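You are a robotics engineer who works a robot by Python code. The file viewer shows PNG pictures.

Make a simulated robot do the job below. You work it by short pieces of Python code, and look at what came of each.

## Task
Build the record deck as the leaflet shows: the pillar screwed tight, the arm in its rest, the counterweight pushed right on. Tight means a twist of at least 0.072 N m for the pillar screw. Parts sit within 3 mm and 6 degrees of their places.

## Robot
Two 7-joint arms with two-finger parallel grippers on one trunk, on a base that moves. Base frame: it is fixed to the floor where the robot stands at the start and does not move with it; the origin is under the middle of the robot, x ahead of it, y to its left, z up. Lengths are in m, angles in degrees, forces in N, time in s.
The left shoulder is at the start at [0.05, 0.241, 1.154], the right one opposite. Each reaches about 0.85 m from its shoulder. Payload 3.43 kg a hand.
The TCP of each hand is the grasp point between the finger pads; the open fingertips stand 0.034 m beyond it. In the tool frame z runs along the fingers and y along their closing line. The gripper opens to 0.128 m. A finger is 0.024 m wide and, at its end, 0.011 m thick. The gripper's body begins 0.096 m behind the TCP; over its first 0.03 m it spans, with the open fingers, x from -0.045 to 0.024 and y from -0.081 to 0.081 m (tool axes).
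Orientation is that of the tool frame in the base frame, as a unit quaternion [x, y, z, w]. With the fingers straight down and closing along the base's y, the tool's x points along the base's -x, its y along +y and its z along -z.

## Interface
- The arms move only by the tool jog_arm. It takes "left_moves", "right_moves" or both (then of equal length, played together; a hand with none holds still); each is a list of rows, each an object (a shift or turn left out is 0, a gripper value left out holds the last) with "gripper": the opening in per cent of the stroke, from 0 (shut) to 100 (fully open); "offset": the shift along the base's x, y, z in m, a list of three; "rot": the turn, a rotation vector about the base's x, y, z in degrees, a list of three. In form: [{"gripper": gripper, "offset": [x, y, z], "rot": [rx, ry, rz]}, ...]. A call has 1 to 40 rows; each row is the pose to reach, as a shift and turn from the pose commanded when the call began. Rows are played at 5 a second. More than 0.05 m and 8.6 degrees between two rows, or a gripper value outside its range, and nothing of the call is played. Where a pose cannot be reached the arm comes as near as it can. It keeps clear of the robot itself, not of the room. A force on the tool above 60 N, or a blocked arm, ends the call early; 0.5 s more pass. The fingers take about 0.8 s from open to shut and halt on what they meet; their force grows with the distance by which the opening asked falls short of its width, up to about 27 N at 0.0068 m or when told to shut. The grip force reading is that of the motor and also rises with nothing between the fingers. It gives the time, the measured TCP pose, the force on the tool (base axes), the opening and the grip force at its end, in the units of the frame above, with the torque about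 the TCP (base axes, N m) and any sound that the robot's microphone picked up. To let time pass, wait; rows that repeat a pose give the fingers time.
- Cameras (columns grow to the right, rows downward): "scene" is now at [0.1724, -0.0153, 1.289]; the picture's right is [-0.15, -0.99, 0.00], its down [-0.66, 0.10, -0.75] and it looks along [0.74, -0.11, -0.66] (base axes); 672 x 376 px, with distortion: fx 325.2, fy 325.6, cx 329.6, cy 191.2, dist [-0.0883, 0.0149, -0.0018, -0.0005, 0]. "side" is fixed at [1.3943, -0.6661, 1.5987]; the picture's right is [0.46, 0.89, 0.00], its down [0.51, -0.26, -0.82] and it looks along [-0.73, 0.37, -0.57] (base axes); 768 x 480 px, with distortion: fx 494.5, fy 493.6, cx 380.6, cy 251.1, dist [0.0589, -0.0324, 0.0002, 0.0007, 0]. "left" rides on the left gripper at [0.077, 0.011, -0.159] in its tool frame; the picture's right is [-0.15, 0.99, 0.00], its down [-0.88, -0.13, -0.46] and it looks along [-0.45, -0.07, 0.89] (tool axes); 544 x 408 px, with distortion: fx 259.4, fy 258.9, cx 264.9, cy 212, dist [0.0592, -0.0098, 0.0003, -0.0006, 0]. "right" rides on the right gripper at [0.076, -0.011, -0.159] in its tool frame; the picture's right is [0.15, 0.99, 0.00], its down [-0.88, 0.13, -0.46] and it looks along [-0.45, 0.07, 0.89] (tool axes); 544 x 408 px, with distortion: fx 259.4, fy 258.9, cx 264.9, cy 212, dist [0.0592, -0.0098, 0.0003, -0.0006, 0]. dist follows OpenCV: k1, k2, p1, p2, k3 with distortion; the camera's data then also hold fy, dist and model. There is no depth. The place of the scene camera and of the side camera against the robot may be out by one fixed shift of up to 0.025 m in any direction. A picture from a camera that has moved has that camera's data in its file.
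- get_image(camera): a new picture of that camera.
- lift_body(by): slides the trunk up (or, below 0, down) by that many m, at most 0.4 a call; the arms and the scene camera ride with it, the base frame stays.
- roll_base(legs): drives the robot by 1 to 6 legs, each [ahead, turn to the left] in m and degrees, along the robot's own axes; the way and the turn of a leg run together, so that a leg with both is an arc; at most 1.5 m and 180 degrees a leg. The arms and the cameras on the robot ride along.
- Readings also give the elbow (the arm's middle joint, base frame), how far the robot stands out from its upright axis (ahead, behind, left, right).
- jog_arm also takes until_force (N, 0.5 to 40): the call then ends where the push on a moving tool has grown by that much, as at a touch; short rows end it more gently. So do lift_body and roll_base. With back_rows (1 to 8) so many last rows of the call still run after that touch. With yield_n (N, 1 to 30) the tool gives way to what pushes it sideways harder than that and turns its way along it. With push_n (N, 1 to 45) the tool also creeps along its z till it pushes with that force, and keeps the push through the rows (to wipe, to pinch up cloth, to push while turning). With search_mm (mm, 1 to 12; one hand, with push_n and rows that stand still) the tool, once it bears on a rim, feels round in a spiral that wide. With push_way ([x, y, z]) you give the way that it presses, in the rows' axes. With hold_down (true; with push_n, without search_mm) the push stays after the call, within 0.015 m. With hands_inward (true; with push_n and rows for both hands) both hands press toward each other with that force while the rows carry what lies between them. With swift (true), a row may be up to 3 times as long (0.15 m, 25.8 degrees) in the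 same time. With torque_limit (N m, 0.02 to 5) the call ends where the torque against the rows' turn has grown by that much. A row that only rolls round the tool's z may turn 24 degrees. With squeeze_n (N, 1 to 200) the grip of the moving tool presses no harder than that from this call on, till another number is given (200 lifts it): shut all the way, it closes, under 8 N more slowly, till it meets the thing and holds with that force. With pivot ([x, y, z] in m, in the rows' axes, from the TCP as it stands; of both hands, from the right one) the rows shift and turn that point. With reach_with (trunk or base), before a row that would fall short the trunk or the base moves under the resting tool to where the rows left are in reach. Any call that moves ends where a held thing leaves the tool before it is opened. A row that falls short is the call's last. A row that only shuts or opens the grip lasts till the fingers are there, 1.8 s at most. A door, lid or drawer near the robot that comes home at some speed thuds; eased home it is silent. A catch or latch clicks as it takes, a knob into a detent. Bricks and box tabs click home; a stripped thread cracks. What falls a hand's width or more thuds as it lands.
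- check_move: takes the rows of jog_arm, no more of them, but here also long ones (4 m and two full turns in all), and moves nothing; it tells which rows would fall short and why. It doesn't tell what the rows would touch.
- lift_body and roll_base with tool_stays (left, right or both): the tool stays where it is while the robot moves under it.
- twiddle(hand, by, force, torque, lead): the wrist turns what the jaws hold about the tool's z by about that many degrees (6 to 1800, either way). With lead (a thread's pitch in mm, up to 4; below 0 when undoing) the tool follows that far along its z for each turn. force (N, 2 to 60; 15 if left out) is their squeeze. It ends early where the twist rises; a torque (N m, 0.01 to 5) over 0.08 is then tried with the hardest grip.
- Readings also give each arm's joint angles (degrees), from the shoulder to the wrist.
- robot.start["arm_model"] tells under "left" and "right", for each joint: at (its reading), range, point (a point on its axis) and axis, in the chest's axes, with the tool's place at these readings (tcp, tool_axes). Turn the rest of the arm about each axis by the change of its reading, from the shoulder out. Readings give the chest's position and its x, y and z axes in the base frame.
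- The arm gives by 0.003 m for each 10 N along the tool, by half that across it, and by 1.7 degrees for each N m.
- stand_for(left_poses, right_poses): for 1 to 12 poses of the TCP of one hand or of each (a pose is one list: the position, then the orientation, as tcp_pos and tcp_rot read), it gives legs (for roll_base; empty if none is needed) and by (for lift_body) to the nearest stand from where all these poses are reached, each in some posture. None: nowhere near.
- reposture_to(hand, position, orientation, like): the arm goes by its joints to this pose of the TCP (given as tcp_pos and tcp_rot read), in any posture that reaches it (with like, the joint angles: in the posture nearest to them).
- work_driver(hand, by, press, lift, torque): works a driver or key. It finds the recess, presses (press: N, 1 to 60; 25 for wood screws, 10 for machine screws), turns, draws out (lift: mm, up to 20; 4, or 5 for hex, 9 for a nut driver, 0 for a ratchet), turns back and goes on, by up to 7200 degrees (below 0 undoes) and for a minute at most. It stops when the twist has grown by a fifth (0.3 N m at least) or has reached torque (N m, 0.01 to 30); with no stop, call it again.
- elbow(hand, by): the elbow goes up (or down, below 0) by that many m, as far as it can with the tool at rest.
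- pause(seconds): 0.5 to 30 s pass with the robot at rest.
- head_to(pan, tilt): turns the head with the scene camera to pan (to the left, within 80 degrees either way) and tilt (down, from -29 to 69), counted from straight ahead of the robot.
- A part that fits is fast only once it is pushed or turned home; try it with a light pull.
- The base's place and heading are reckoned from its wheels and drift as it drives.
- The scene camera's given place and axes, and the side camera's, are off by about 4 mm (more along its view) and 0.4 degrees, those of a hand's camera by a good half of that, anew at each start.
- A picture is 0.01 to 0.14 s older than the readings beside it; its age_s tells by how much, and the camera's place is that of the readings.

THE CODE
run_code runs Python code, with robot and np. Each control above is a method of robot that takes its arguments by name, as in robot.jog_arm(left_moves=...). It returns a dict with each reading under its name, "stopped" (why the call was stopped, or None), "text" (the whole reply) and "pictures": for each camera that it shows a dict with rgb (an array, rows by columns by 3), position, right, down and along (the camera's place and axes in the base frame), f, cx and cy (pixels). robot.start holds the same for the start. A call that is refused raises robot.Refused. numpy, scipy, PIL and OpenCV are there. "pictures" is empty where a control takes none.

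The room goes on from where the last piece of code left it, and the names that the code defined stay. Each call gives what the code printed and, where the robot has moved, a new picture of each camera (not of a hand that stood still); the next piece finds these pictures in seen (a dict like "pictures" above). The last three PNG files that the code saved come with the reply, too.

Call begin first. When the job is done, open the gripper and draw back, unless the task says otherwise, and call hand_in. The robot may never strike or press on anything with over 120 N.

Request:
begin()

```text
The code runs in /workdir/runs/start0.
time_s: 0.0
left_tcp_pos: [0.4333, 0.083, 1.11]
left_tcp_rot: [-0.001, 1.0, 0.0, 0.001]
left_force: [0.3, 0.2, -0.1]
left_torque: [0.0, 0.03, -0.01]
left_grip_width: 0.128
left_gripper_force: 0.1
left_joint angles: [120.3, 24.1, -94.9, 90.8, 117.8, -97.2, 67.4]
left_elbow: [0.3028, 0.3483, 1.2989]
right_tcp_pos: [0.333, -0.1668, 1.1526]
right_tcp_rot: [0.0, 1.0, 0.0, 0.0]
right_force: [0.8, -0.5, -0.2]
right_torque: [0.02, -0.01, 0.01]
right_grip_width: 0.1278
right_gripper_force: 0.1
right_joint angles: [111.6, 40.8, -68.0, 111.9, -58.6, 115.2, -98.4]
right_elbow: [0.2779, -0.4333, 1.2516]
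trunk travel left (down, up): [-0.325, 0.076]
robot x, y, heading: [0.0015, -0.0037, 0.1]
stands out: [0.478, 0.28, 0.411, 0.497]
chest position: [-0.0001, -0.0006, 1.1543]
chest axes: [[1.0, 0.0, 0.0], [0.0, 1.0, 0.0], [0.0, 0.0, 1.0]]
head pan, tilt: [-8.5, 41.6]
at 0 s; pictures: scene, right, left, side
```

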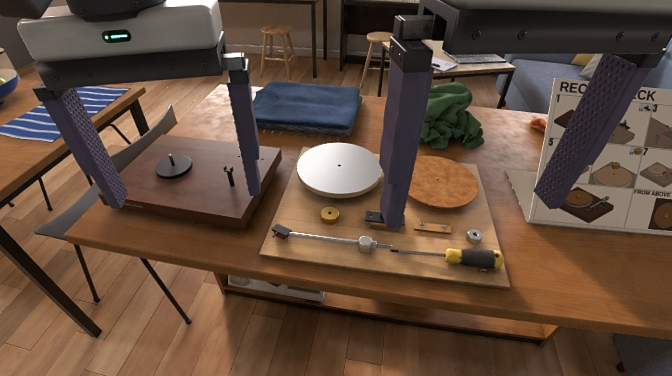

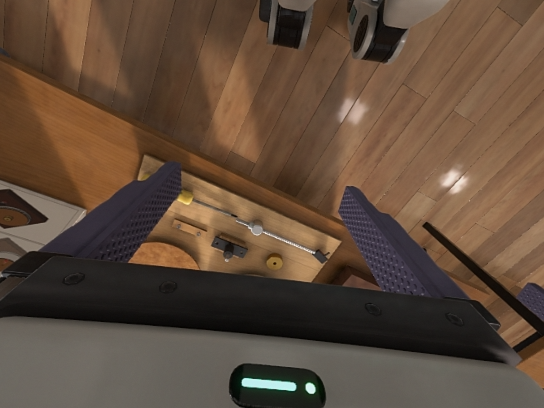

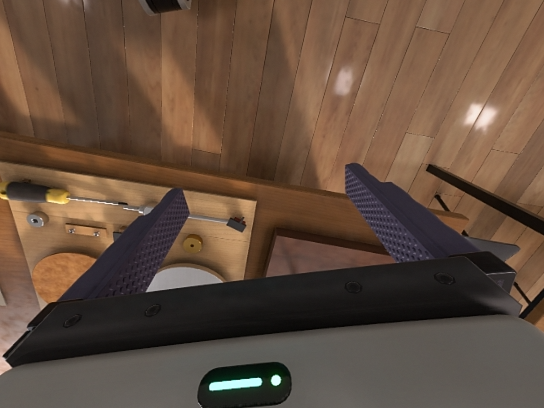

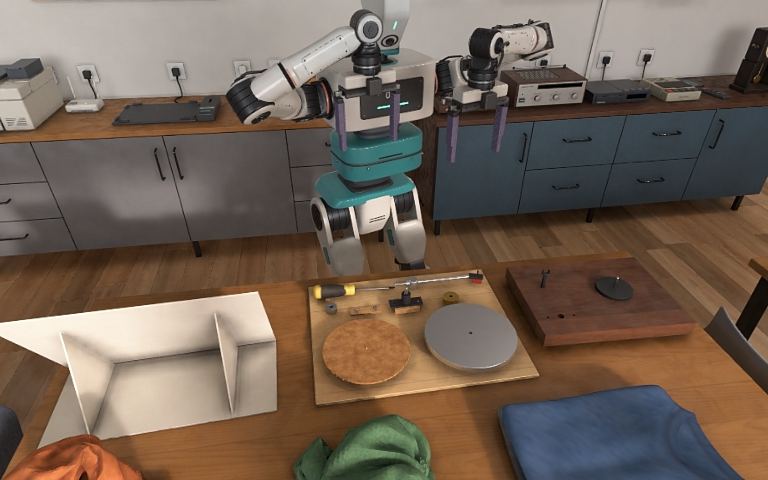

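```python
import numpy as np, cv2, json
from PIL import Image
s=robot.start
print({k:v for k,v in s.items() if k not in('pictures','text')})
for k,p in s['pictures'].items():
    print(k,{a:b for a,b in p.items() if a!='rgb'})
def up(im,box=None,sc=3,name='a.png'):
    if box: im=im[box[1]:box[3],box[0]:box[2]]
    im=cv2.resize(im,None,fx=sc,fy=sc,interpolation=cv2.INTER_CUBIC)
    Image.fromarray(im).save(name)
up(s['pictures']['scene']['rgb'],(60,110,530,300),3,'a.png')
up(s['pictures']['side']['rgb'],(290,240,720,420),3,'b.png')
```

```text
{'stopped': None, 'time_s': 0.0, 'left_tcp_pos': [0.4333, 0.083, 1.11], 'left_tcp_rot': [-0.001, 1.0, 0.0, 0.001], 'left_force': [0.3, 0.2, -0.1], 'left_torque': [0.0, 0.03, -0.01], 'left_grip_width': 0.128, 'left_gripper_force': 0.1, 'left_joint angles': [120.3, 24.1, -94.9, 90.8, 117.8, -97.2, 67.4], 'left_elbow': [0.3028, 0.3483, 1.2989], 'right_tcp_pos': [0.333, -0.1668, 1.1526], 'right_tcp_rot': [0.0, 1.0, 0.0, 0.0], 'right_force': [0.8, -0.5, -0.2], 'right_torque': [0.02, -0.01, 0.01], 'right_grip_width': 0.1278, 'right_gripper_force': 0.1, 'right_joint angles': [111.6, 40.8, -68.0, 111.9, -58.6, 115.2, -98.4], 'right_elbow': [0.2779, -0.4333, 1.2516], 'trunk travel left (down, up)': [-0.325, 0.076], 'robot x, y, heading': [0.0015, -0.0037, 0.1], 'stands out': [0.478, 0.28, 0.411, 0.497], 'chest position': [-0.0001, -0.0006, 1.1543], 'chest axes': [[1.0, 0.0, 0.0], [0.0, 1.0, 0.0], [0.0, 0.0, 1.0]], 'head pan, tilt': [-8.5, 41.6], 'arm_model': {'left': {'at': [120.32, 24.09, -94.86, 90.82, 117.76, -97.18, 67.41], 'range': [[-66.0, 170.0], [-23.0, 147.0], [-147.0, 147.0], [2.0, 144.0], [-164.0, 164.0], [-115.0, 115.0], [-172.0, 172.0]], 'point': [[0.05, 0.1767, 0.0], [0.05, 0.2411, 0.0], [0.1233, 0.2791, 0.0429], [0.3022, 0.3495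, 0.1455], [0.3548, 0.2695, 0.1668], [0.4328, 0.0828, 0.1924], [0.4328, 0.0828, 0.1374]], 'axis': [[0.0, -1.0, 0.0], [-0.5048, 0.0, 0.8632], [-0.7881, -0.4082, -0.4608], [0.4731, 0.0773, -0.8776], [-0.3825, 0.9154, -0.1256], [-0.9227, -0.3856, -0.0006], [-0.0008, 0.0003, 1.0]], 'slides': [False, False, False, False, False, False, False], 'tcp': [0.433, 0.0827, -0.0436], 'tool_axes': [[-1.0, -0.0016, -0.0008], [-0.0016, 1.0, -0.0003], [0.0008, -0.0003, -1.0]]}, 'right': {'at': [111.56, 40.76, -68.04, 111.91, -58.62, 115.16, -98.39], 'range': [[-66.0, 170.0], [-23.0, 147.0], [-147.0, 147.0], [2.0, 144.0], [-164.0, 164.0], [-115.0, 115.0], [-172.0, 172.0]], 'point': [[0.05, -0.1768, 0.0], [0.05, -0.2412, 0.0], [0.1155, -0.3019, 0.0259], [0.2769, -0.4295, 0.0977], [0.3058, -0.3504, 0.148], [0.3328, -0.1678, 0.2347], [0.3328, -0.1678, 0.1797]], 'axis': [[0.0, -1.0, 0.0], [0.3675, 0.0, -0.93], [0.7044, -0.653, 0.2784], [-0.5679, -0.2832, 0.7728], [0.1322, 0.8954, 0.4253], [-0.9893, 0.146, 0.0002], [-0.0002, 0.0001, -1.0]], 'slides': [False, False, False, False, False, False, False], 'tcp': [0.3327, -0.1678, -0.0013], 'tool_axes': [[-1.0, 0.0001, 0.0002], [0.0001, 1.0, 0.0001], [-0.0002, 0.0001, -1.0]]}}}
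scene {'position': array([ 0.1724, -0.0153,  1.289 ]), 'right': array([-0.1473, -0.9891,  0.    ]), 'down': array([-0.6562,  0.0977, -0.7483]), 'along': array([ 0.7401, -0.1102, -0.6634]), 'f': 325.2, 'cx': 329.6, 'cy': 191.2, 'fy': 325.6, 'dist': array([-0.0883,  0.0149, -0.0018, -0.0005,  0.    ]), 'model': 'radial', 'age_s': 0.044}
right {'position': array([ 0.2561, -0.1782,  1.3122]), 'right': array([-1.451e-01,  9.894e-01,  3.000e-04]), 'down': array([0.8811, 0.1291, 0.455 ]), 'along': array([ 0.45  ,  0.0663, -0.8905]), 'f': 259.4, 'cx': 264.9, 'cy': 212.0, 'fy': 258.9, 'dist': array([ 0.0592, -0.0098,  0.0003, -0.0006,  0.    ]), 'model': 'radial', 'age_s': 0.046}
left {'position': array([0.3566, 0.0945, 1.2701]), 'right': array([0.1439, 0.9896, 0.    ]), 'down': array([ 0.8811, -0.1281,  0.4553]), 'along': array([ 0.4505, -0.0655, -0.8903]), 'f': 259.4, 'cx': 264.9, 'cy': 212.0, 'fy': 258.9, 'dist': array([ 0.0592, -0.0098,  0.0003, -0.0006,  0.    ]), 'model': 'radial', 'age_s': 0.024}
side {'position': array([ 1.3943, -0.6661,  1.5987]), 'right': array([0.4553, 0.8903, 0.    ]), 'down': array([ 0.5079, -0.2598, -0.8213]), 'along': array([-0.7312,  0.3739, -0.5705]), 'f': 494.5, 'cx': 380.6, 'cy': 251.1, 'fy': 493.6, 'dist': array([ 0.0589, -0.0324,  0.0002,  0.0007,  0.    ]), 'model': 'radial', 'age_s': 0.066}
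at 0 s; pictures: a.png, b.png
```

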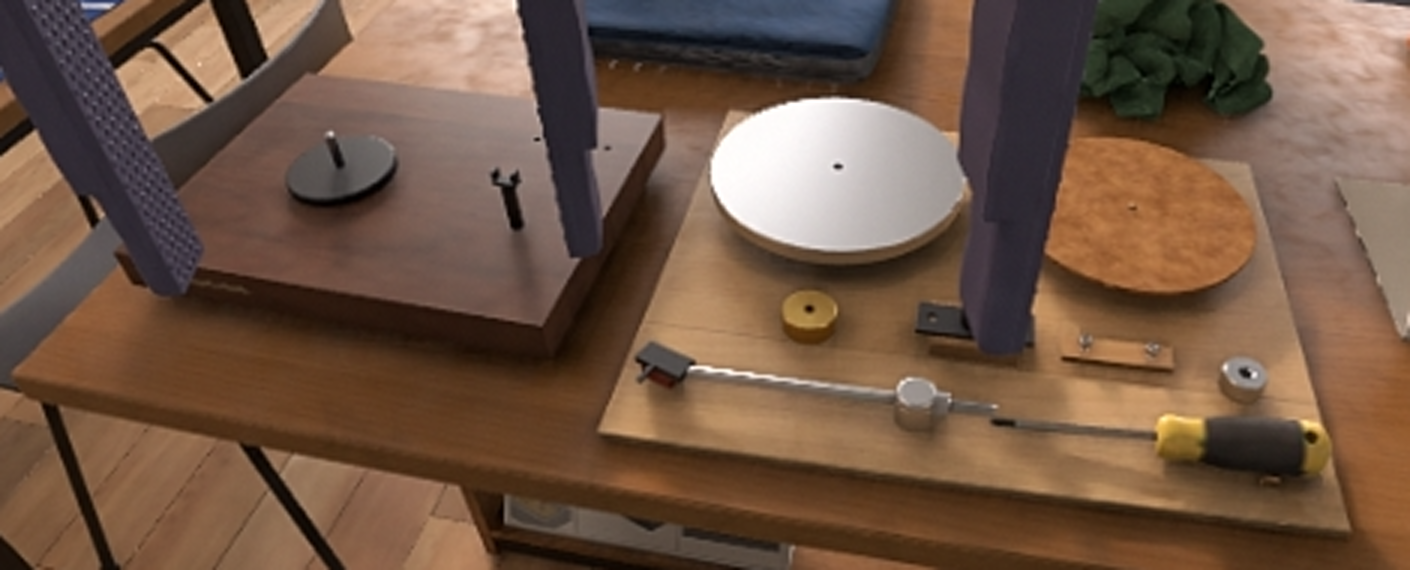

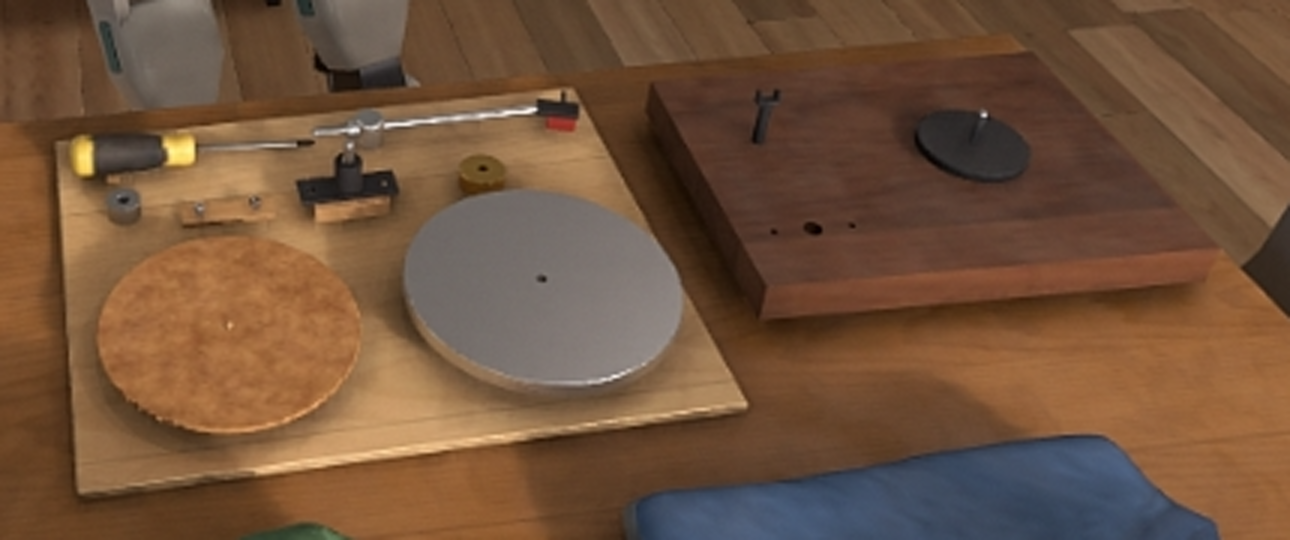

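```python
from scipy.spatial.transform import Rotation as R
def K(p): return np.array([[p['f'],0,p['cx']],[0,p.get('fy',p['f']),p['cy']],[0,0,1.]])
def Rm(p): return np.array([p['right'],p['down'],p['along']],float)
def ray(p,u,v):
    x=cv2.undistortPointsIter(np.array([[[u,v]]],float),K(p),np.array(p['dist'],float),None,None,(3,50,1e-9))[0,0]
    d=Rm(p).T@np.array([x[0],x[1],1.]); return np.array(p['position'],float),d/np.linalg.norm(d)
def onz(p,u,v,z):
    o,d=ray(p,u,v); return o+d*(z-o[2])/d[2]
def proj(p,X):
    X=np.atleast_2d(np.array(X,float)); c=(X-p['position'])@Rm(p).T
    uv,_=cv2.projectPoints(c,np.zeros(3),np.zeros(3),K(p),np.array(p['dist'],float)); return uv[:,0,:].squeeze()
def tri(*obs):
    A=np.zeros((3,3));b=np.zeros(3);rs=[]
    for p,u,v in obs:
        o,d=ray(p,u,v);M=np.eye(3)-np.outer(d,d);A+=M;b+=M@o;rs.append((o,M))
    X=np.linalg.solve(A,b); return X,[round(float(np.linalg.norm(M@(X-o))),4) for o,M in rs]
np.set_printoptions(precision=4,suppress=True)
sc=s['pictures']['scene'];sd=s['pictures']['side']
def A(u,v): return (sc,60+u/3,110+v/3)
def B(u,v): return (sd,290+u/3,240+v/3)
print('platter hole',tri(A(838,166),B(542,278)))
print('mat hole',tri(A(1133,207),B(230,325)))
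print('spindle top',tri(A(331,134),B(984,114)))
print('rest base',tri(A(516,226),B(759,141)))
print('brass',tri(A(809,309),B(483,168)))
print('steel',tri(A(1246,373),B(124,199)))
print('tray corner',tri(A(600,431),B(572,90)))
print('tray corner2',tri(A(1347,527),B(56,143)))
print('plinth corner',tri(A(544,327),B(652,84)))
print('plinth corner2',tri(A(662,114),B(766,286)))
print('plinth corner3',tri(A(310,73),B(1217,250)))
r=robot.head_to(pan=-40,tilt=30)
print(r['text'])
```

```text
platter hole (array([ 0.7761, -0.1278,  0.8266]), [0.0006, 0.0006])
mat hole (array([ 0.7053, -0.3475,  0.8158]), [0.0, 0.0])
spindle top (array([0.8173, 0.2567, 0.8711]), [0.0018, 0.0018])
rest base (array([0.7313, 0.1167, 0.8337]), [0.001, 0.001])
brass (array([ 0.6377, -0.0847,  0.8121]), [0.0, 0.0])
steel (array([ 0.5377, -0.3603,  0.8099]), [0.0008, 0.0008])
tray corner (array([0.5666, 0.0595, 0.7951]), [0.0002, 0.0002])
tray corner2 (array([ 0.4268, -0.3775,  0.7936]), [0.0017, 0.0017])
plinth corner (array([0.6283, 0.0917, 0.8315]), [0.0011, 0.0011])
plinth corner2 (array([0.8603, 0.0064, 0.833 ]), [0.0008, 0.0008])
plinth corner3 (array([0.979 , 0.3231, 0.8334]), [0.0021, 0.0021])
time_s: 1.4
left_tcp_pos: [0.4333, 0.083, 1.11]
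left_tcp_rot: [-0.001, 1.0, 0.0, 0.001]
left_force: [-0.3, 0.5, -0.3]
left_torque: [-0.02, 0.0, 0.02]
left_grip_width: 0.128
left_gripper_force: 0.0
left_joint angles: [120.3, 24.1, -94.9, 90.8, 117.8, -97.2, 67.4]
left_elbow: [0.3028, 0.3483, 1.2989]
right_tcp_pos: [0.333, -0.1667, 1.1526]
right_tcp_rot: [0.0, 1.0, 0.0, 0.0]
right_force: [-0.5, -0.4, -0.7]
right_torque: [0.0, 0.02, -0.01]
right_grip_width: 0.1278
right_gripper_force: 0.0
right_joint angles: [111.6, 40.8, -68.0, 111.9, -58.6, 115.2, -98.4]
right_elbow: [0.2779, -0.4333, 1.2516]
trunk travel left (down, up): [-0.325, 0.076]
robot x, y, heading: [0.0015, -0.0037, 0.1]
stands out: [0.478, 0.28, 0.411, 0.497]
chest position: [-0.0001, -0.0006, 1.1542]
chest axes: [[1.0, 0.0, 0.0], [0.0, 1.0, 0.0], [0.0, 0.0, 1.0]]
head pan, tilt: [-40.0, 30.0]
at 1 s; pictures: scene, side
```

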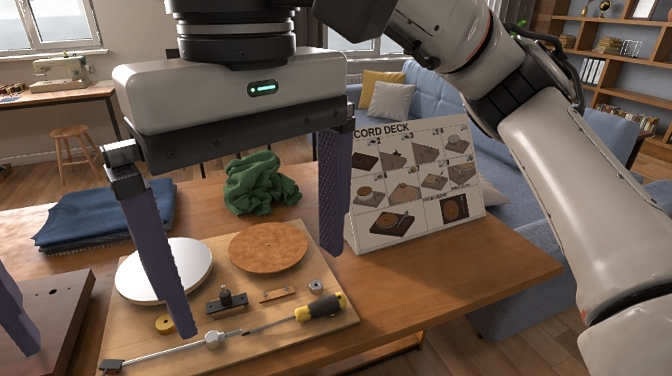

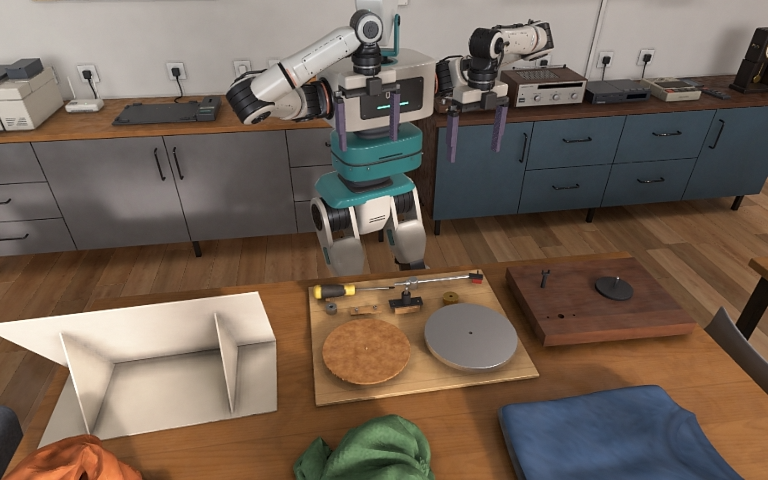

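```python
p=seen['scene']
up(p['rgb'],(335,105,500,260),6,'a.png')
for uv in [(357,253),(486,217)]:
    print(onz(p,*uv,0.785))
print(tri((p,466,114),(sd,0,322)))
print(onz(sd,276,340,0.785),onz(sd,277,411,0.785))
print(tri((sc,553,79),(sd,258,292)))
print(tri((sc,528,222),(sd,276,340)), onz(sc,528,222,0.785))
```

```text
[ 0.58   -0.5156  0.785 ]
[ 0.4476 -0.9088  0.785 ]
(array([ 0.5877, -0.9345,  1.0488]), [0.0016, 0.0016])
[ 0.5599 -0.5077  0.785 ] [ 0.7482 -0.5635  0.785 ]
(array([ 0.7076, -0.5496,  1.0487]), [0.0038, 0.0038])
(array([ 0.5661, -0.5079,  0.79  ]), [0.0012, 0.0012]) [ 0.5704 -0.5115  0.785 ]
at 1 s; pictures: a.png
```

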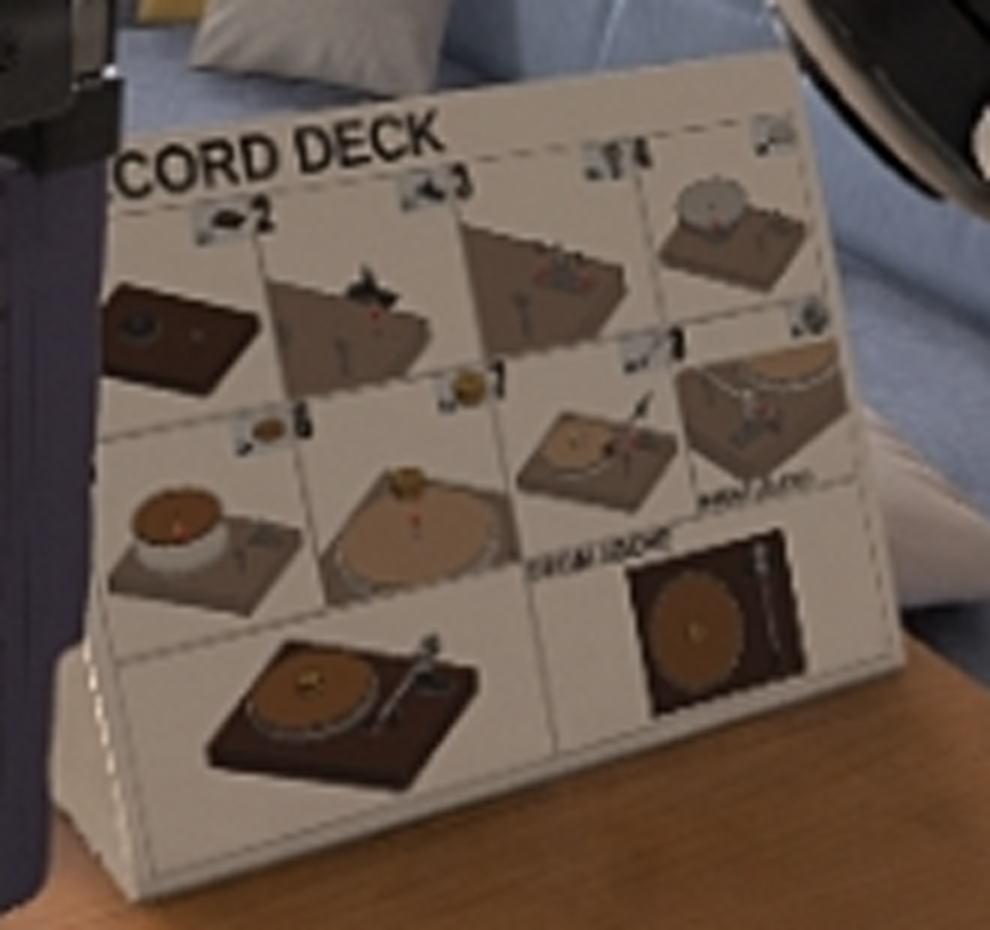

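```python
ST={}
def upd(r):
    for k,v in r.items():
        if k not in('pictures','text'): ST[k]=v
    return r
upd(r)
def pose(h): return np.array(ST[h+'_tcp_pos'],float),R.from_quat(ST[h+'_tcp_rot'])
def brief(r,h=None):
    upd(r)
    for hh in ([h] if h else ['left','right']):
        p,q=pose(hh)
        print(hh,'t',r['time_s'],'pos',p,'z',q.as_matrix()[:,2],'y',q.as_matrix()[:,1],'F',r[hh+'_force'],'T',r[hh+'_torque'],'w',r[hh+'_grip_width'],'gf',r[hh+'_gripper_force'])
    if r.get('stopped'): print('STOPPED',r['stopped'])
    known=('time_s','left_','right_','trunk travel','robot x','stands out','chest','head pan')
    for l in r['text'].split('\n'):
        if not l.startswith(known): print('  >',l)
    return r
def rows_to(h,pos=None,rot=None,step=0.03,astep=6,grip=None,hold=0):
    p,q=pose(h)
    d=np.zeros(3) if pos is None else np.array(pos,float)-p
    rv=np.zeros(3) if rot is None else (rot*q.inv()).as_rotvec(degrees=True)
    n=int(max(1,np.ceil(np.linalg.norm(d)/step),np.ceil(np.linalg.norm(rv)/astep)))
    rows=[{'offset':list(map(float,d*(i+1)/n)),'rot':list(map(float,rv*(i+1)/n))} for i in range(n)]
    rows+=[dict(rows[-1]) for _ in range(hold)]
    if grip is not None:
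        for x in rows:x['gripper']=grip
    return rows
def go(h,pos=None,rot=None,step=0.03,astep=6,grip=None,hold=0,quiet=False,**kw):
    rows=rows_to(h,pos,rot,step,astep,grip,hold)
    assert len(rows)<=40,len(rows)
    r=robot.jog_arm(**{h+'_moves':rows},**kw)
    upd(r)
    if not quiet or r.get('stopped'): brief(r,h)
    return r
def chk(h,pos=None,rot=None):
    r=robot.check_move(**{h+'_moves':rows_to(h,pos,rot,0.05,8.5)});print(r['text']);return r
def frame(z,y):
    z=np.array(z,float);z/=np.linalg.norm(z);y=np.array(y,float);y-=z*(y@z);y/=np.linalg.norm(y)
    return R.from_matrix(np.c_[np.cross(y,z),y,z])
CAM={'left':np.array([0.077,0.011,-0.159]),'right':np.array([0.076,-0.011,-0.159])}
ex=np.array([0.952,-0.305,0]);ey=np.array([0.305,0.952,0]);ez=np.array([0,0,1.])
a=np.radians(42)
Q=frame(ex*np.cos(a)-ez*np.sin(a),ey)
cen=np.array([0.578,-0.726,0.918]);n=np.array([-0.833,0.267,0.485])
tp=cen+0.30*n-Q.apply(CAM['right'])
print(tp,'clear',(tp+Q.apply([0,0,.034])-cen)@n)
chk('right',tp,Q)
```

```text
[ 0.4924 -0.687   1.0136] clear 0.09492930854073937
every row is in reach
at 1 s; pictures: scene, side
```

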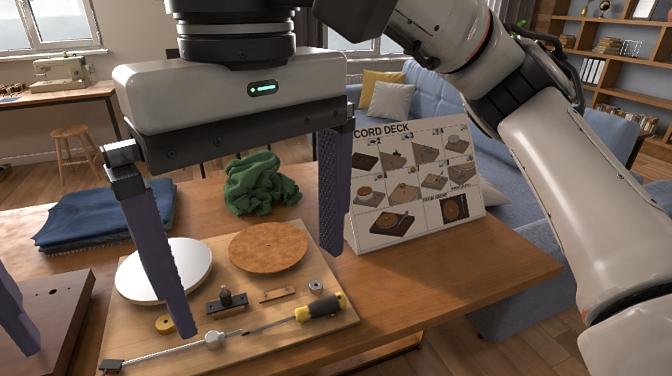

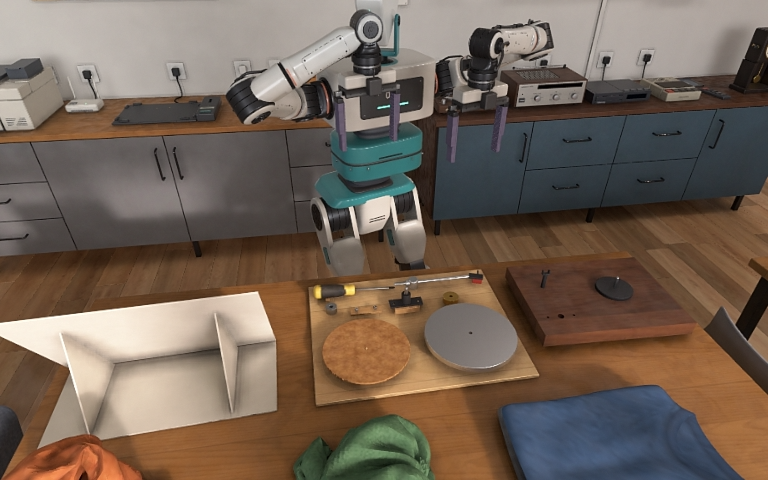

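```python
r=go('right',tp,Q)
p=robot.get_image(camera='right')['pictures']['right']
up(p['rgb'][::-1,::-1].copy(),None,3,'a.png')
```

```text
right t 5.6 pos [ 0.4939 -0.6866  1.0163] z [ 0.7041 -0.231  -0.6715] y [ 0.3085  0.9512 -0.0038] F [0.2, 0.2, 0.5] T [-0.02, 0.0, 0.01] w 0.1278 gf 0.1
  > right joints allow a turn about the tool's z of: [340.0, 0.0]
at 6 s; pictures: scene, right, side, a.png
```

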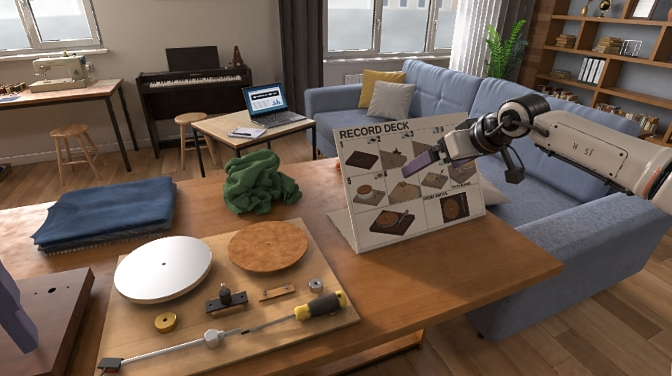

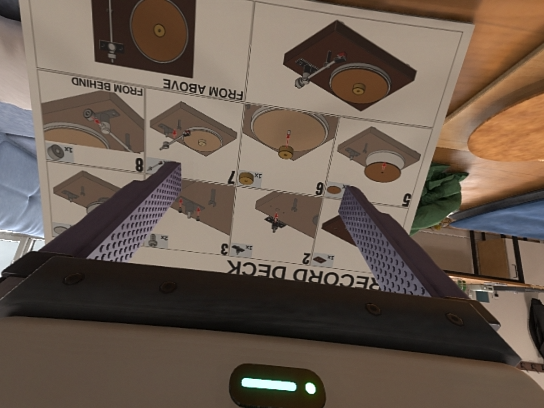

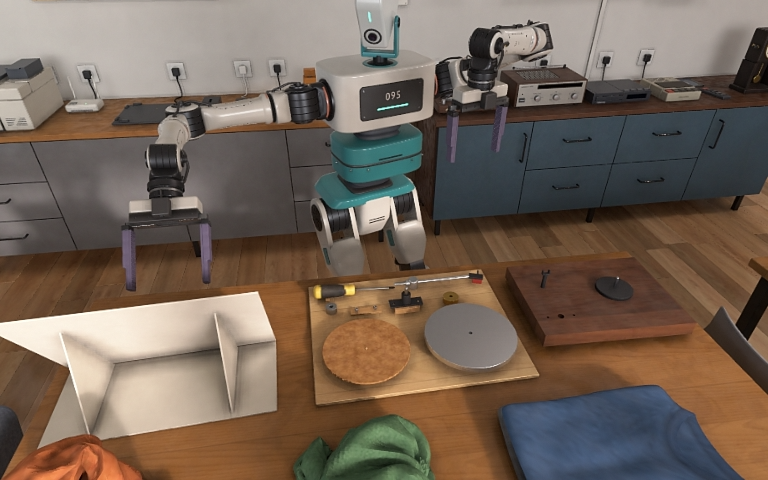

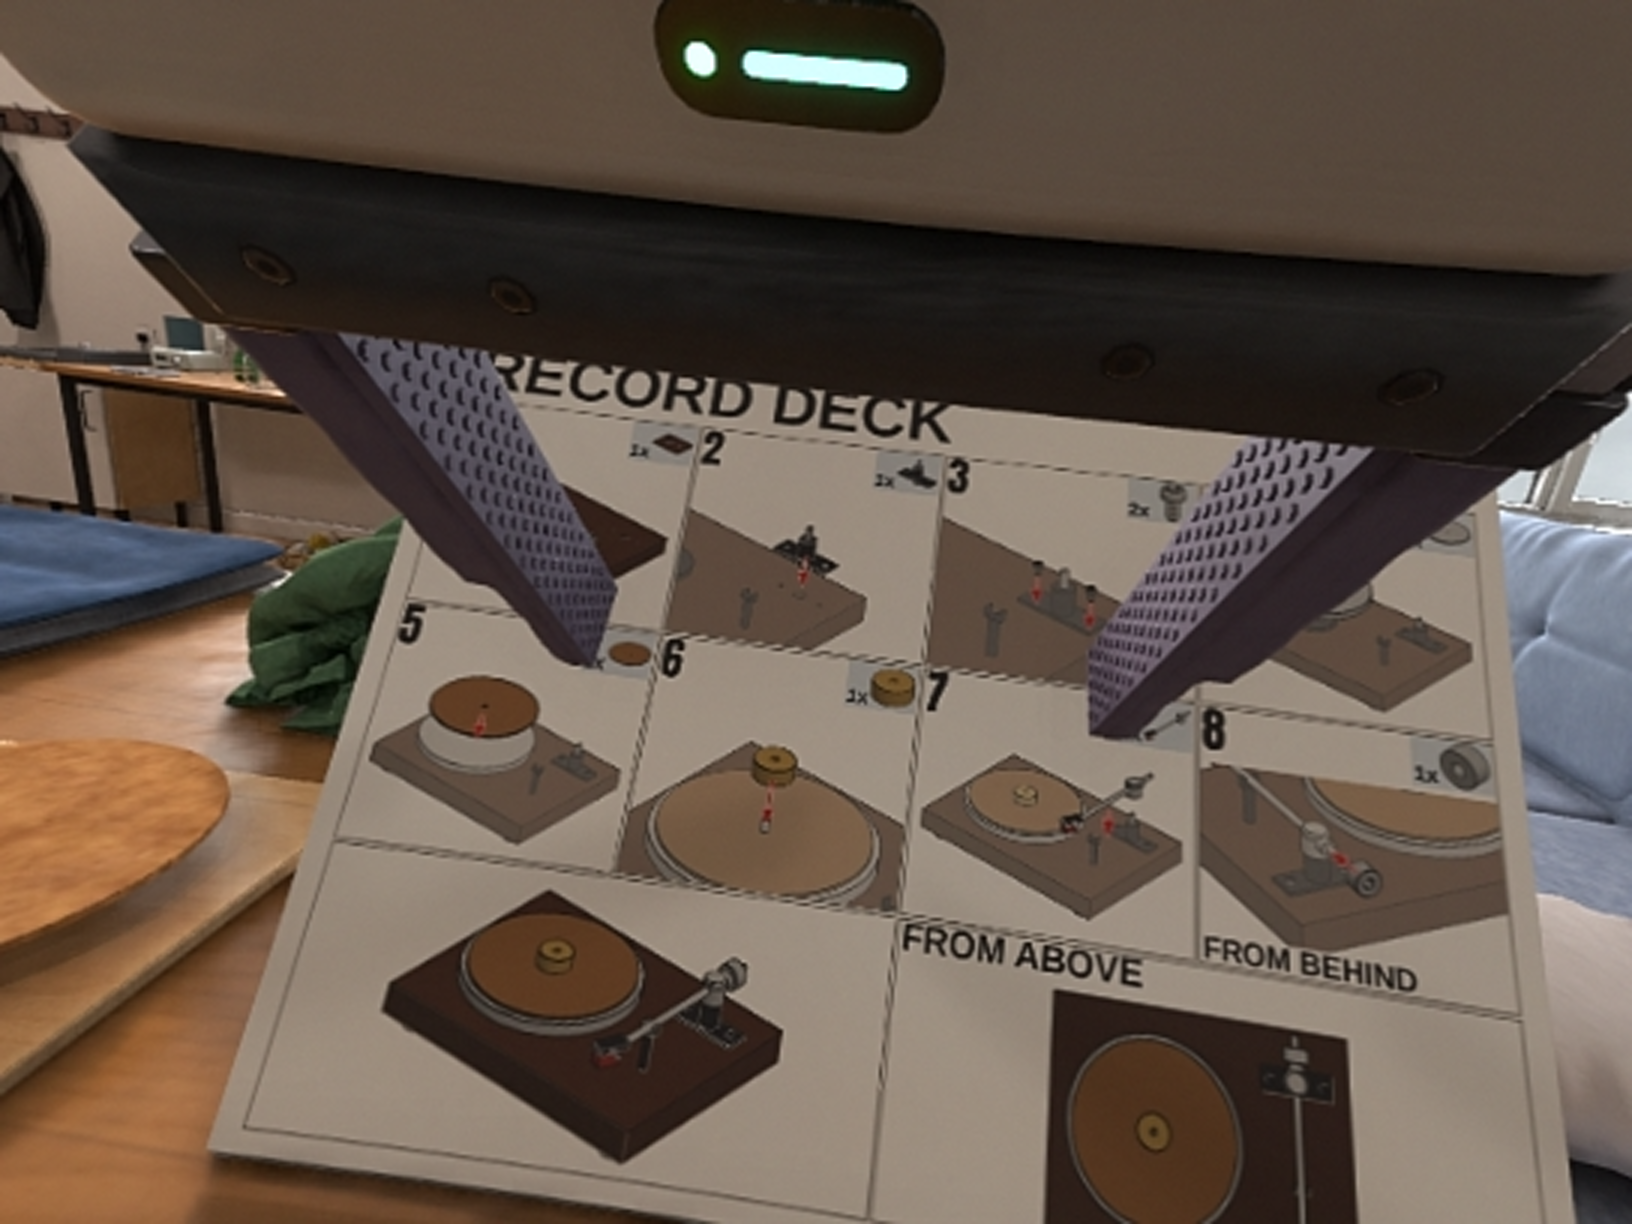

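```python
upl=np.cross(n,-ey);upl/=np.linalg.norm(upl);print(upl)
if upl[2]<0: upl=-upl
tp2=tp-0.05*n+0.075*upl-0.07*ey
r=go('right',tp2,Q)
p=robot.get_image(camera='right')['pictures']['right']
up(p['rgb'][::-1,::-1].copy(),(0,140,544,408),3,'a.png')
tp2=tp-0.05*n+0.075*upl+0.05*ey
r=go('right',tp2,Q)
p=robot.get_image(camera='right')['pictures']['right']
up(p['rgb'][::-1,::-1].copy(),(0,140,544,408),3,'b.png')
tp2=tp-0.05*n-0.03*upl-0.08*ey
r=go('right',tp2,Q)
p=robot.get_image(camera='right')['pictures']['right']
up(p['rgb'][::-1,::-1].copy(),(0,140,544,408),3,'c.png')
```

```text
[ 0.4618 -0.1479  0.8746]
right t 6.2 pos [ 0.4952 -0.6888  1.015 ] z [ 0.7037 -0.2328 -0.6713] y [ 0.3093  0.951  -0.0056] F [0.0, -0.7, 0.7] T [0.0, 0.01, 0.0] w 0.1278 gf 0.0
  > right hand out of reach, approached as far as the arm can: row 1 (row 1: joint 7 at its end (1 is at the shoulder); short by 0.027 m and 0.0 degrees)
  > right joints allow a turn about the tool's z of: [340.0, 0.0]
right t 7.5 pos [ 0.5803 -0.6655  1.0553] z [ 0.7082 -0.2252 -0.6691] y [0.3072 0.9516 0.0049] F [0.6, 0.0, -0.8] T [0.0, -0.01, -0.02] w 0.1278 gf 0.0
  > right joints allow a turn about the tool's z of: [340.0, 0.0]
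right t 9.2 pos [ 0.5594 -0.6867  1.0351] z [ 0.7103 -0.2302 -0.6651] y [ 0.3078  0.9514 -0.0006] F [-0.1, -0.6, 0.1] T [-0.03, -0.03, -0.03] w 0.1278 gf 0.0
  > right hand out of reach, approached as far as the arm can: row 2 (row 2: joint 7 at its end (1 is at the shoulder); short by 0.018 m and 1.0 degrees)
  > right joints allow a turn about the tool's z of: [340.0, 0.0]
at 9 s; pictures: scene, right, side, a.png, b.png, c.png
```

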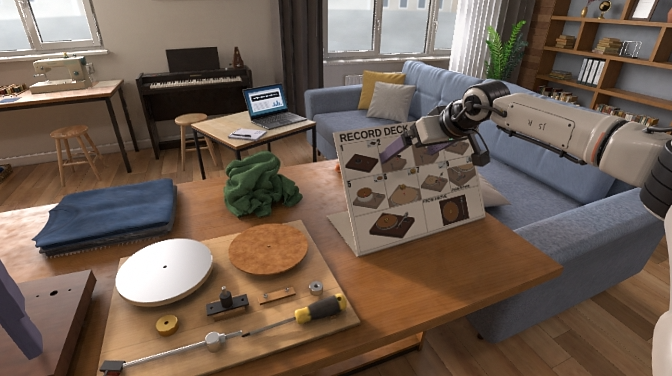

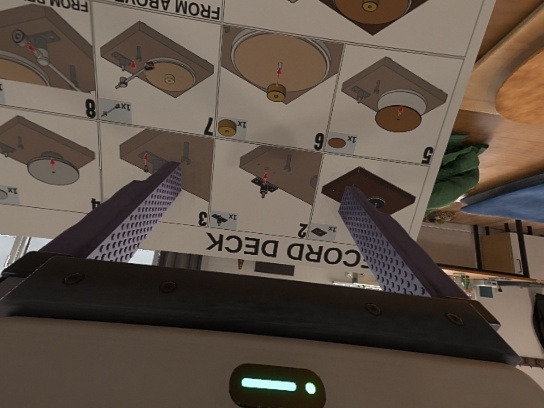

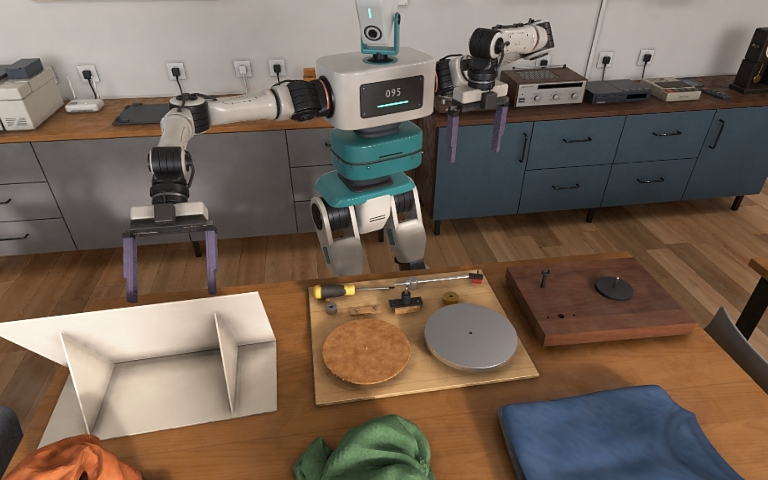

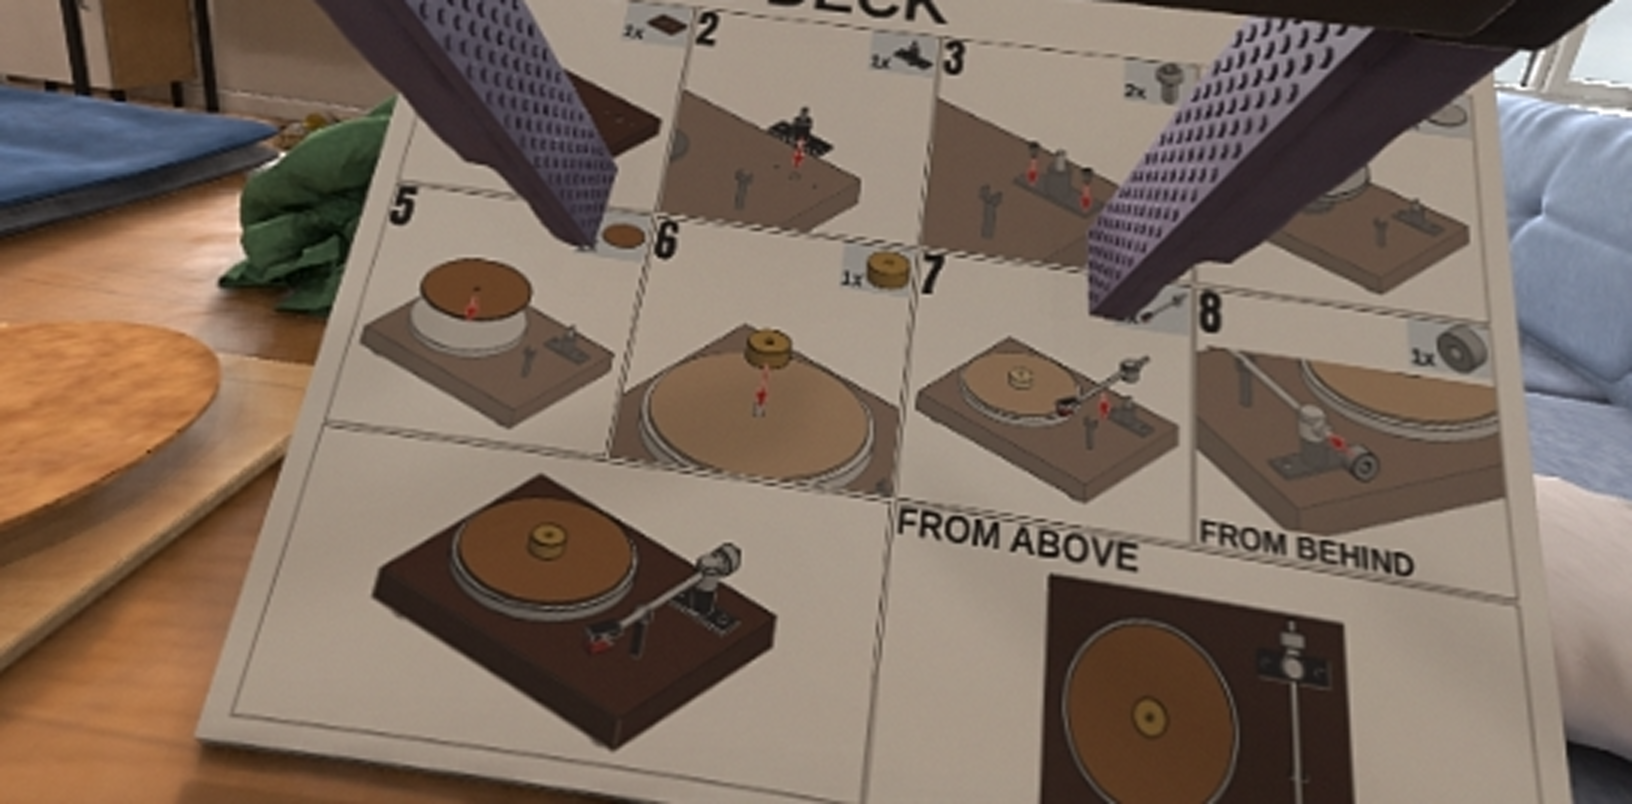

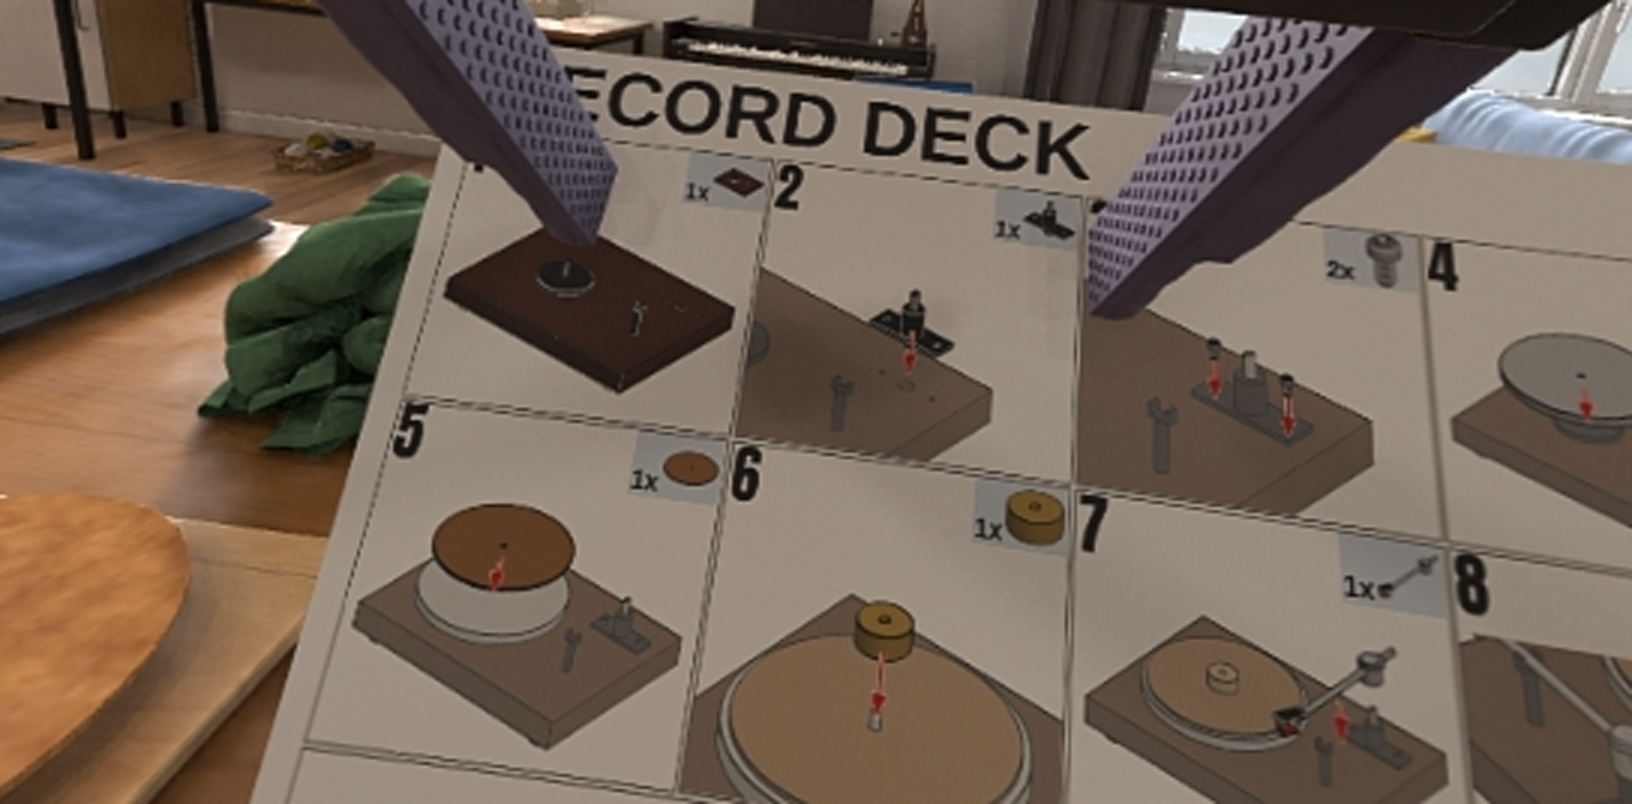

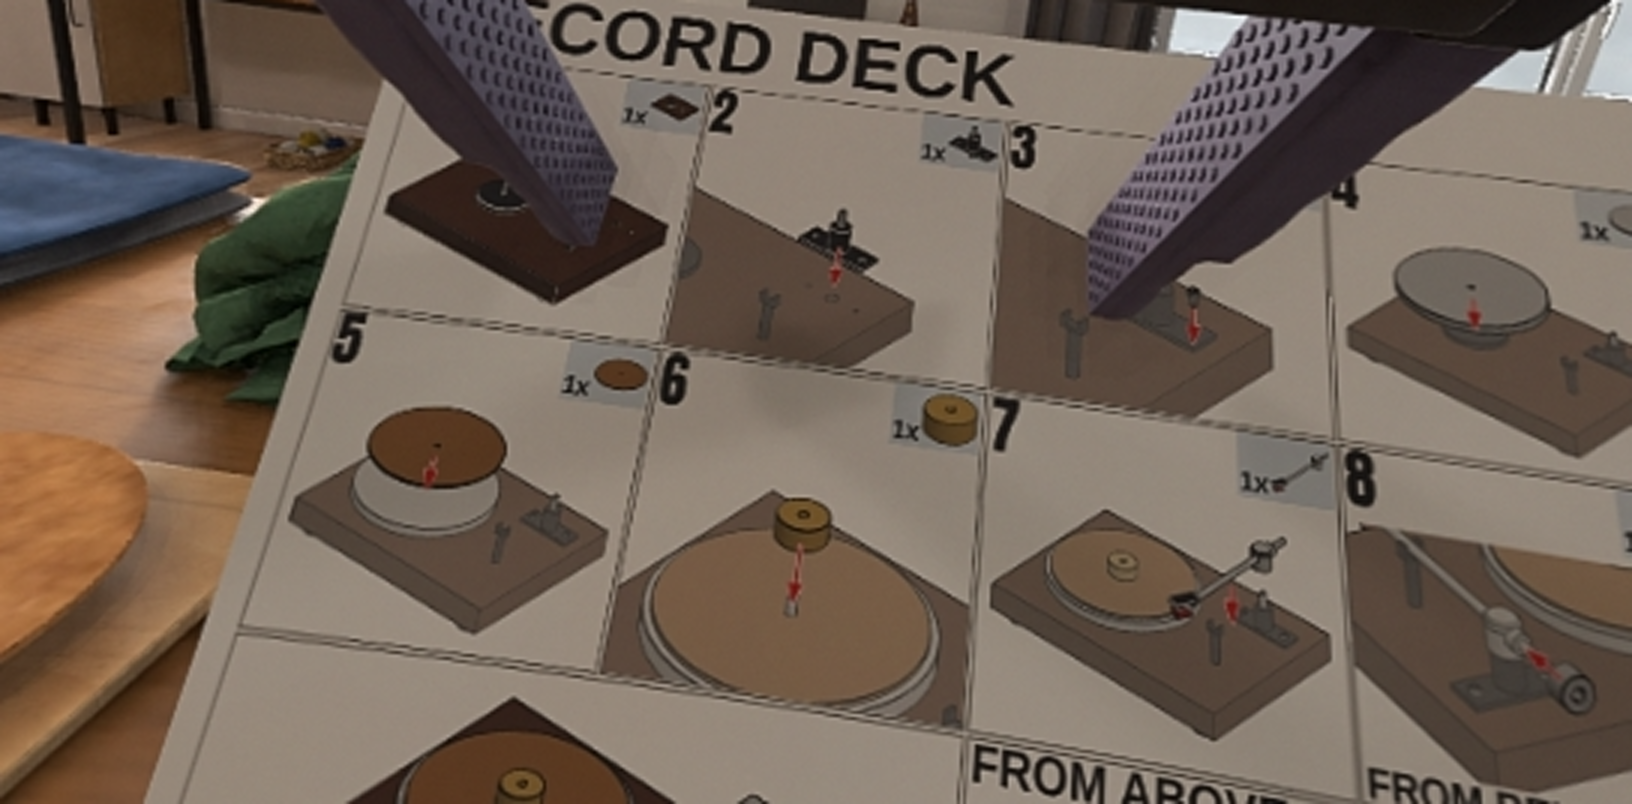

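```python
r=go('right',np.array([0.42,-0.55,1.10]),Q)
from scipy.optimize import least_squares
AM=robot.start['arm_model']
def fk(h,j,allp=False):
    m=AM[h];Rt=np.eye(3);t=np.zeros(3);pts=[]
    for i in range(7):
        pt=np.array(m['point'][i]);ax=np.array(m['axis'][i]);ax=ax/np.linalg.norm(ax)
        pts.append(Rt@pt+t)
        Ri=R.from_rotvec(ax*np.radians(j[i]-m['at'][i])).as_matrix()
        t=Rt@(pt-Ri@pt)+t;Rt=Rt@Ri
    P=Rt@np.array(m['tcp'])+t;O=Rt@np.array(m['tool_axes']).T
    return (P,O,pts) if allp else (P,O)
def chest(): return np.array(ST['chest position']),np.array(ST['chest axes']).T
for h in('left','right'):
    P,O=fk(h,ST[h+'_joint angles']);c,C=chest();print(h,ST[h+'_joint angles'],C@P+c,ST[h+'_tcp_pos'],np.round(C@O-pose(h)[1].as_matrix(),3).max())
def iks(h,pos,rot,n=30,ch=None,seed=0,show=True):
    c,C=ch or chest();P0=C.T@(np.array(pos)-c);O0=C.T@rot.as_matrix()
    rg=np.array(AM[h]['range']);mid=rg.mean(1);hw=(rg[:,1]-rg[:,0])/2
    def f(j,w):
        P,O=fk(h,j);return np.r_[(P-P0)*100,R.from_matrix(O@O0.T).as_rotvec()*30,w*((j-mid)/hw)**3]
    rng=np.random.default_rng(seed);out=[]
    for k in range(n):
        j0=rng.uniform(rg[:,0]*0.9+rg[:,1]*0.1,rg[:,1]*0.9+rg[:,0]*0.1)
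        s_=least_squares(f,j0,args=(0.3,),bounds=(rg[:,0],rg[:,1]),max_nfev=60)
        e=np.linalg.norm(f(s_.x,0))
        if e<0.3 and not any(np.abs(s_.x-o[1]).max()<15 for o in out):
            out.append((np.minimum(s_.x-rg[:,0],rg[:,1]-s_.x).min(),s_.x,C@fk(h,s_.x,True)[2][3]+c))
    out.sort(key=lambda o:-o[0])
    if show:
        for o in out:print('  margin %.0f'%o[0],np.round(o[1]),'elbow',np.round(o[2],2))
    return out
import time;t0=time.time()
D0=frame([0,0,-1],ey)
o=iks('right',[0.45,-0.3,1.0],D0);print(time.time()-t0)
o=iks('left',[0.5,0.1,1.0],D0)
```

```text
right t 11.0 pos [ 0.4244 -0.5472  1.1017] z [ 0.7096 -0.2327 -0.665 ] y [ 0.3103  0.9506 -0.0016] F [-0.3, 0.4, 0.4] T [0.0, -0.02, 0.02] w 0.1278 gf 0.0
  > right joints allow a turn about the tool's z of: [320.0, -20.0]
left [120.2, 24.1, -94.8, 90.9, 117.7, -97.2, 67.5] [0.4323 0.0829 1.1102] [0.4327, 0.0828, 1.1115] 0.002
right [136.1, 106.5, -105.3, 119.7, -111.3, 79.6, -150.8] [ 0.4235 -0.5474  1.1016] [0.4244, -0.5472, 1.1017] 0.002
  margin 22 [ 110.   58. -102.  103.  -78.   93. -118.] elbow [ 0.22 -0.49  1.21]
  margin 21 [ 109.   58. -100.  103.  101.  -94.   62.] elbow [ 0.22 -0.49  1.21]
  margin 16 [-44. 131.  42. 103. 117. -76.  56.] elbow [ 0.21 -0.47  1.3 ]
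  margin 15 [ -43.  132.   41.  103.  -63.   75. -125.] elbow [ 0.21 -0.46  1.3 ]
  margin 0 [ 142.  -23.  146.  103. -136.  -60.  -24.] elbow [ 0.24 -0.13  1.37]
  margin 0 [142. -23. 146. 103.  44.  60. 156.] elbow [ 0.24 -0.13  1.37]
2.57017183303833
  margin 27 [ 108.   24. -101.   84.  -74.   88. -139.] elbow [0.33 0.35 1.24]
  margin 26 [107.  24. -99.  84. 105. -89.  42.] elbow [0.33 0.35 1.23]
at 11 s; pictures: scene, right, side
```

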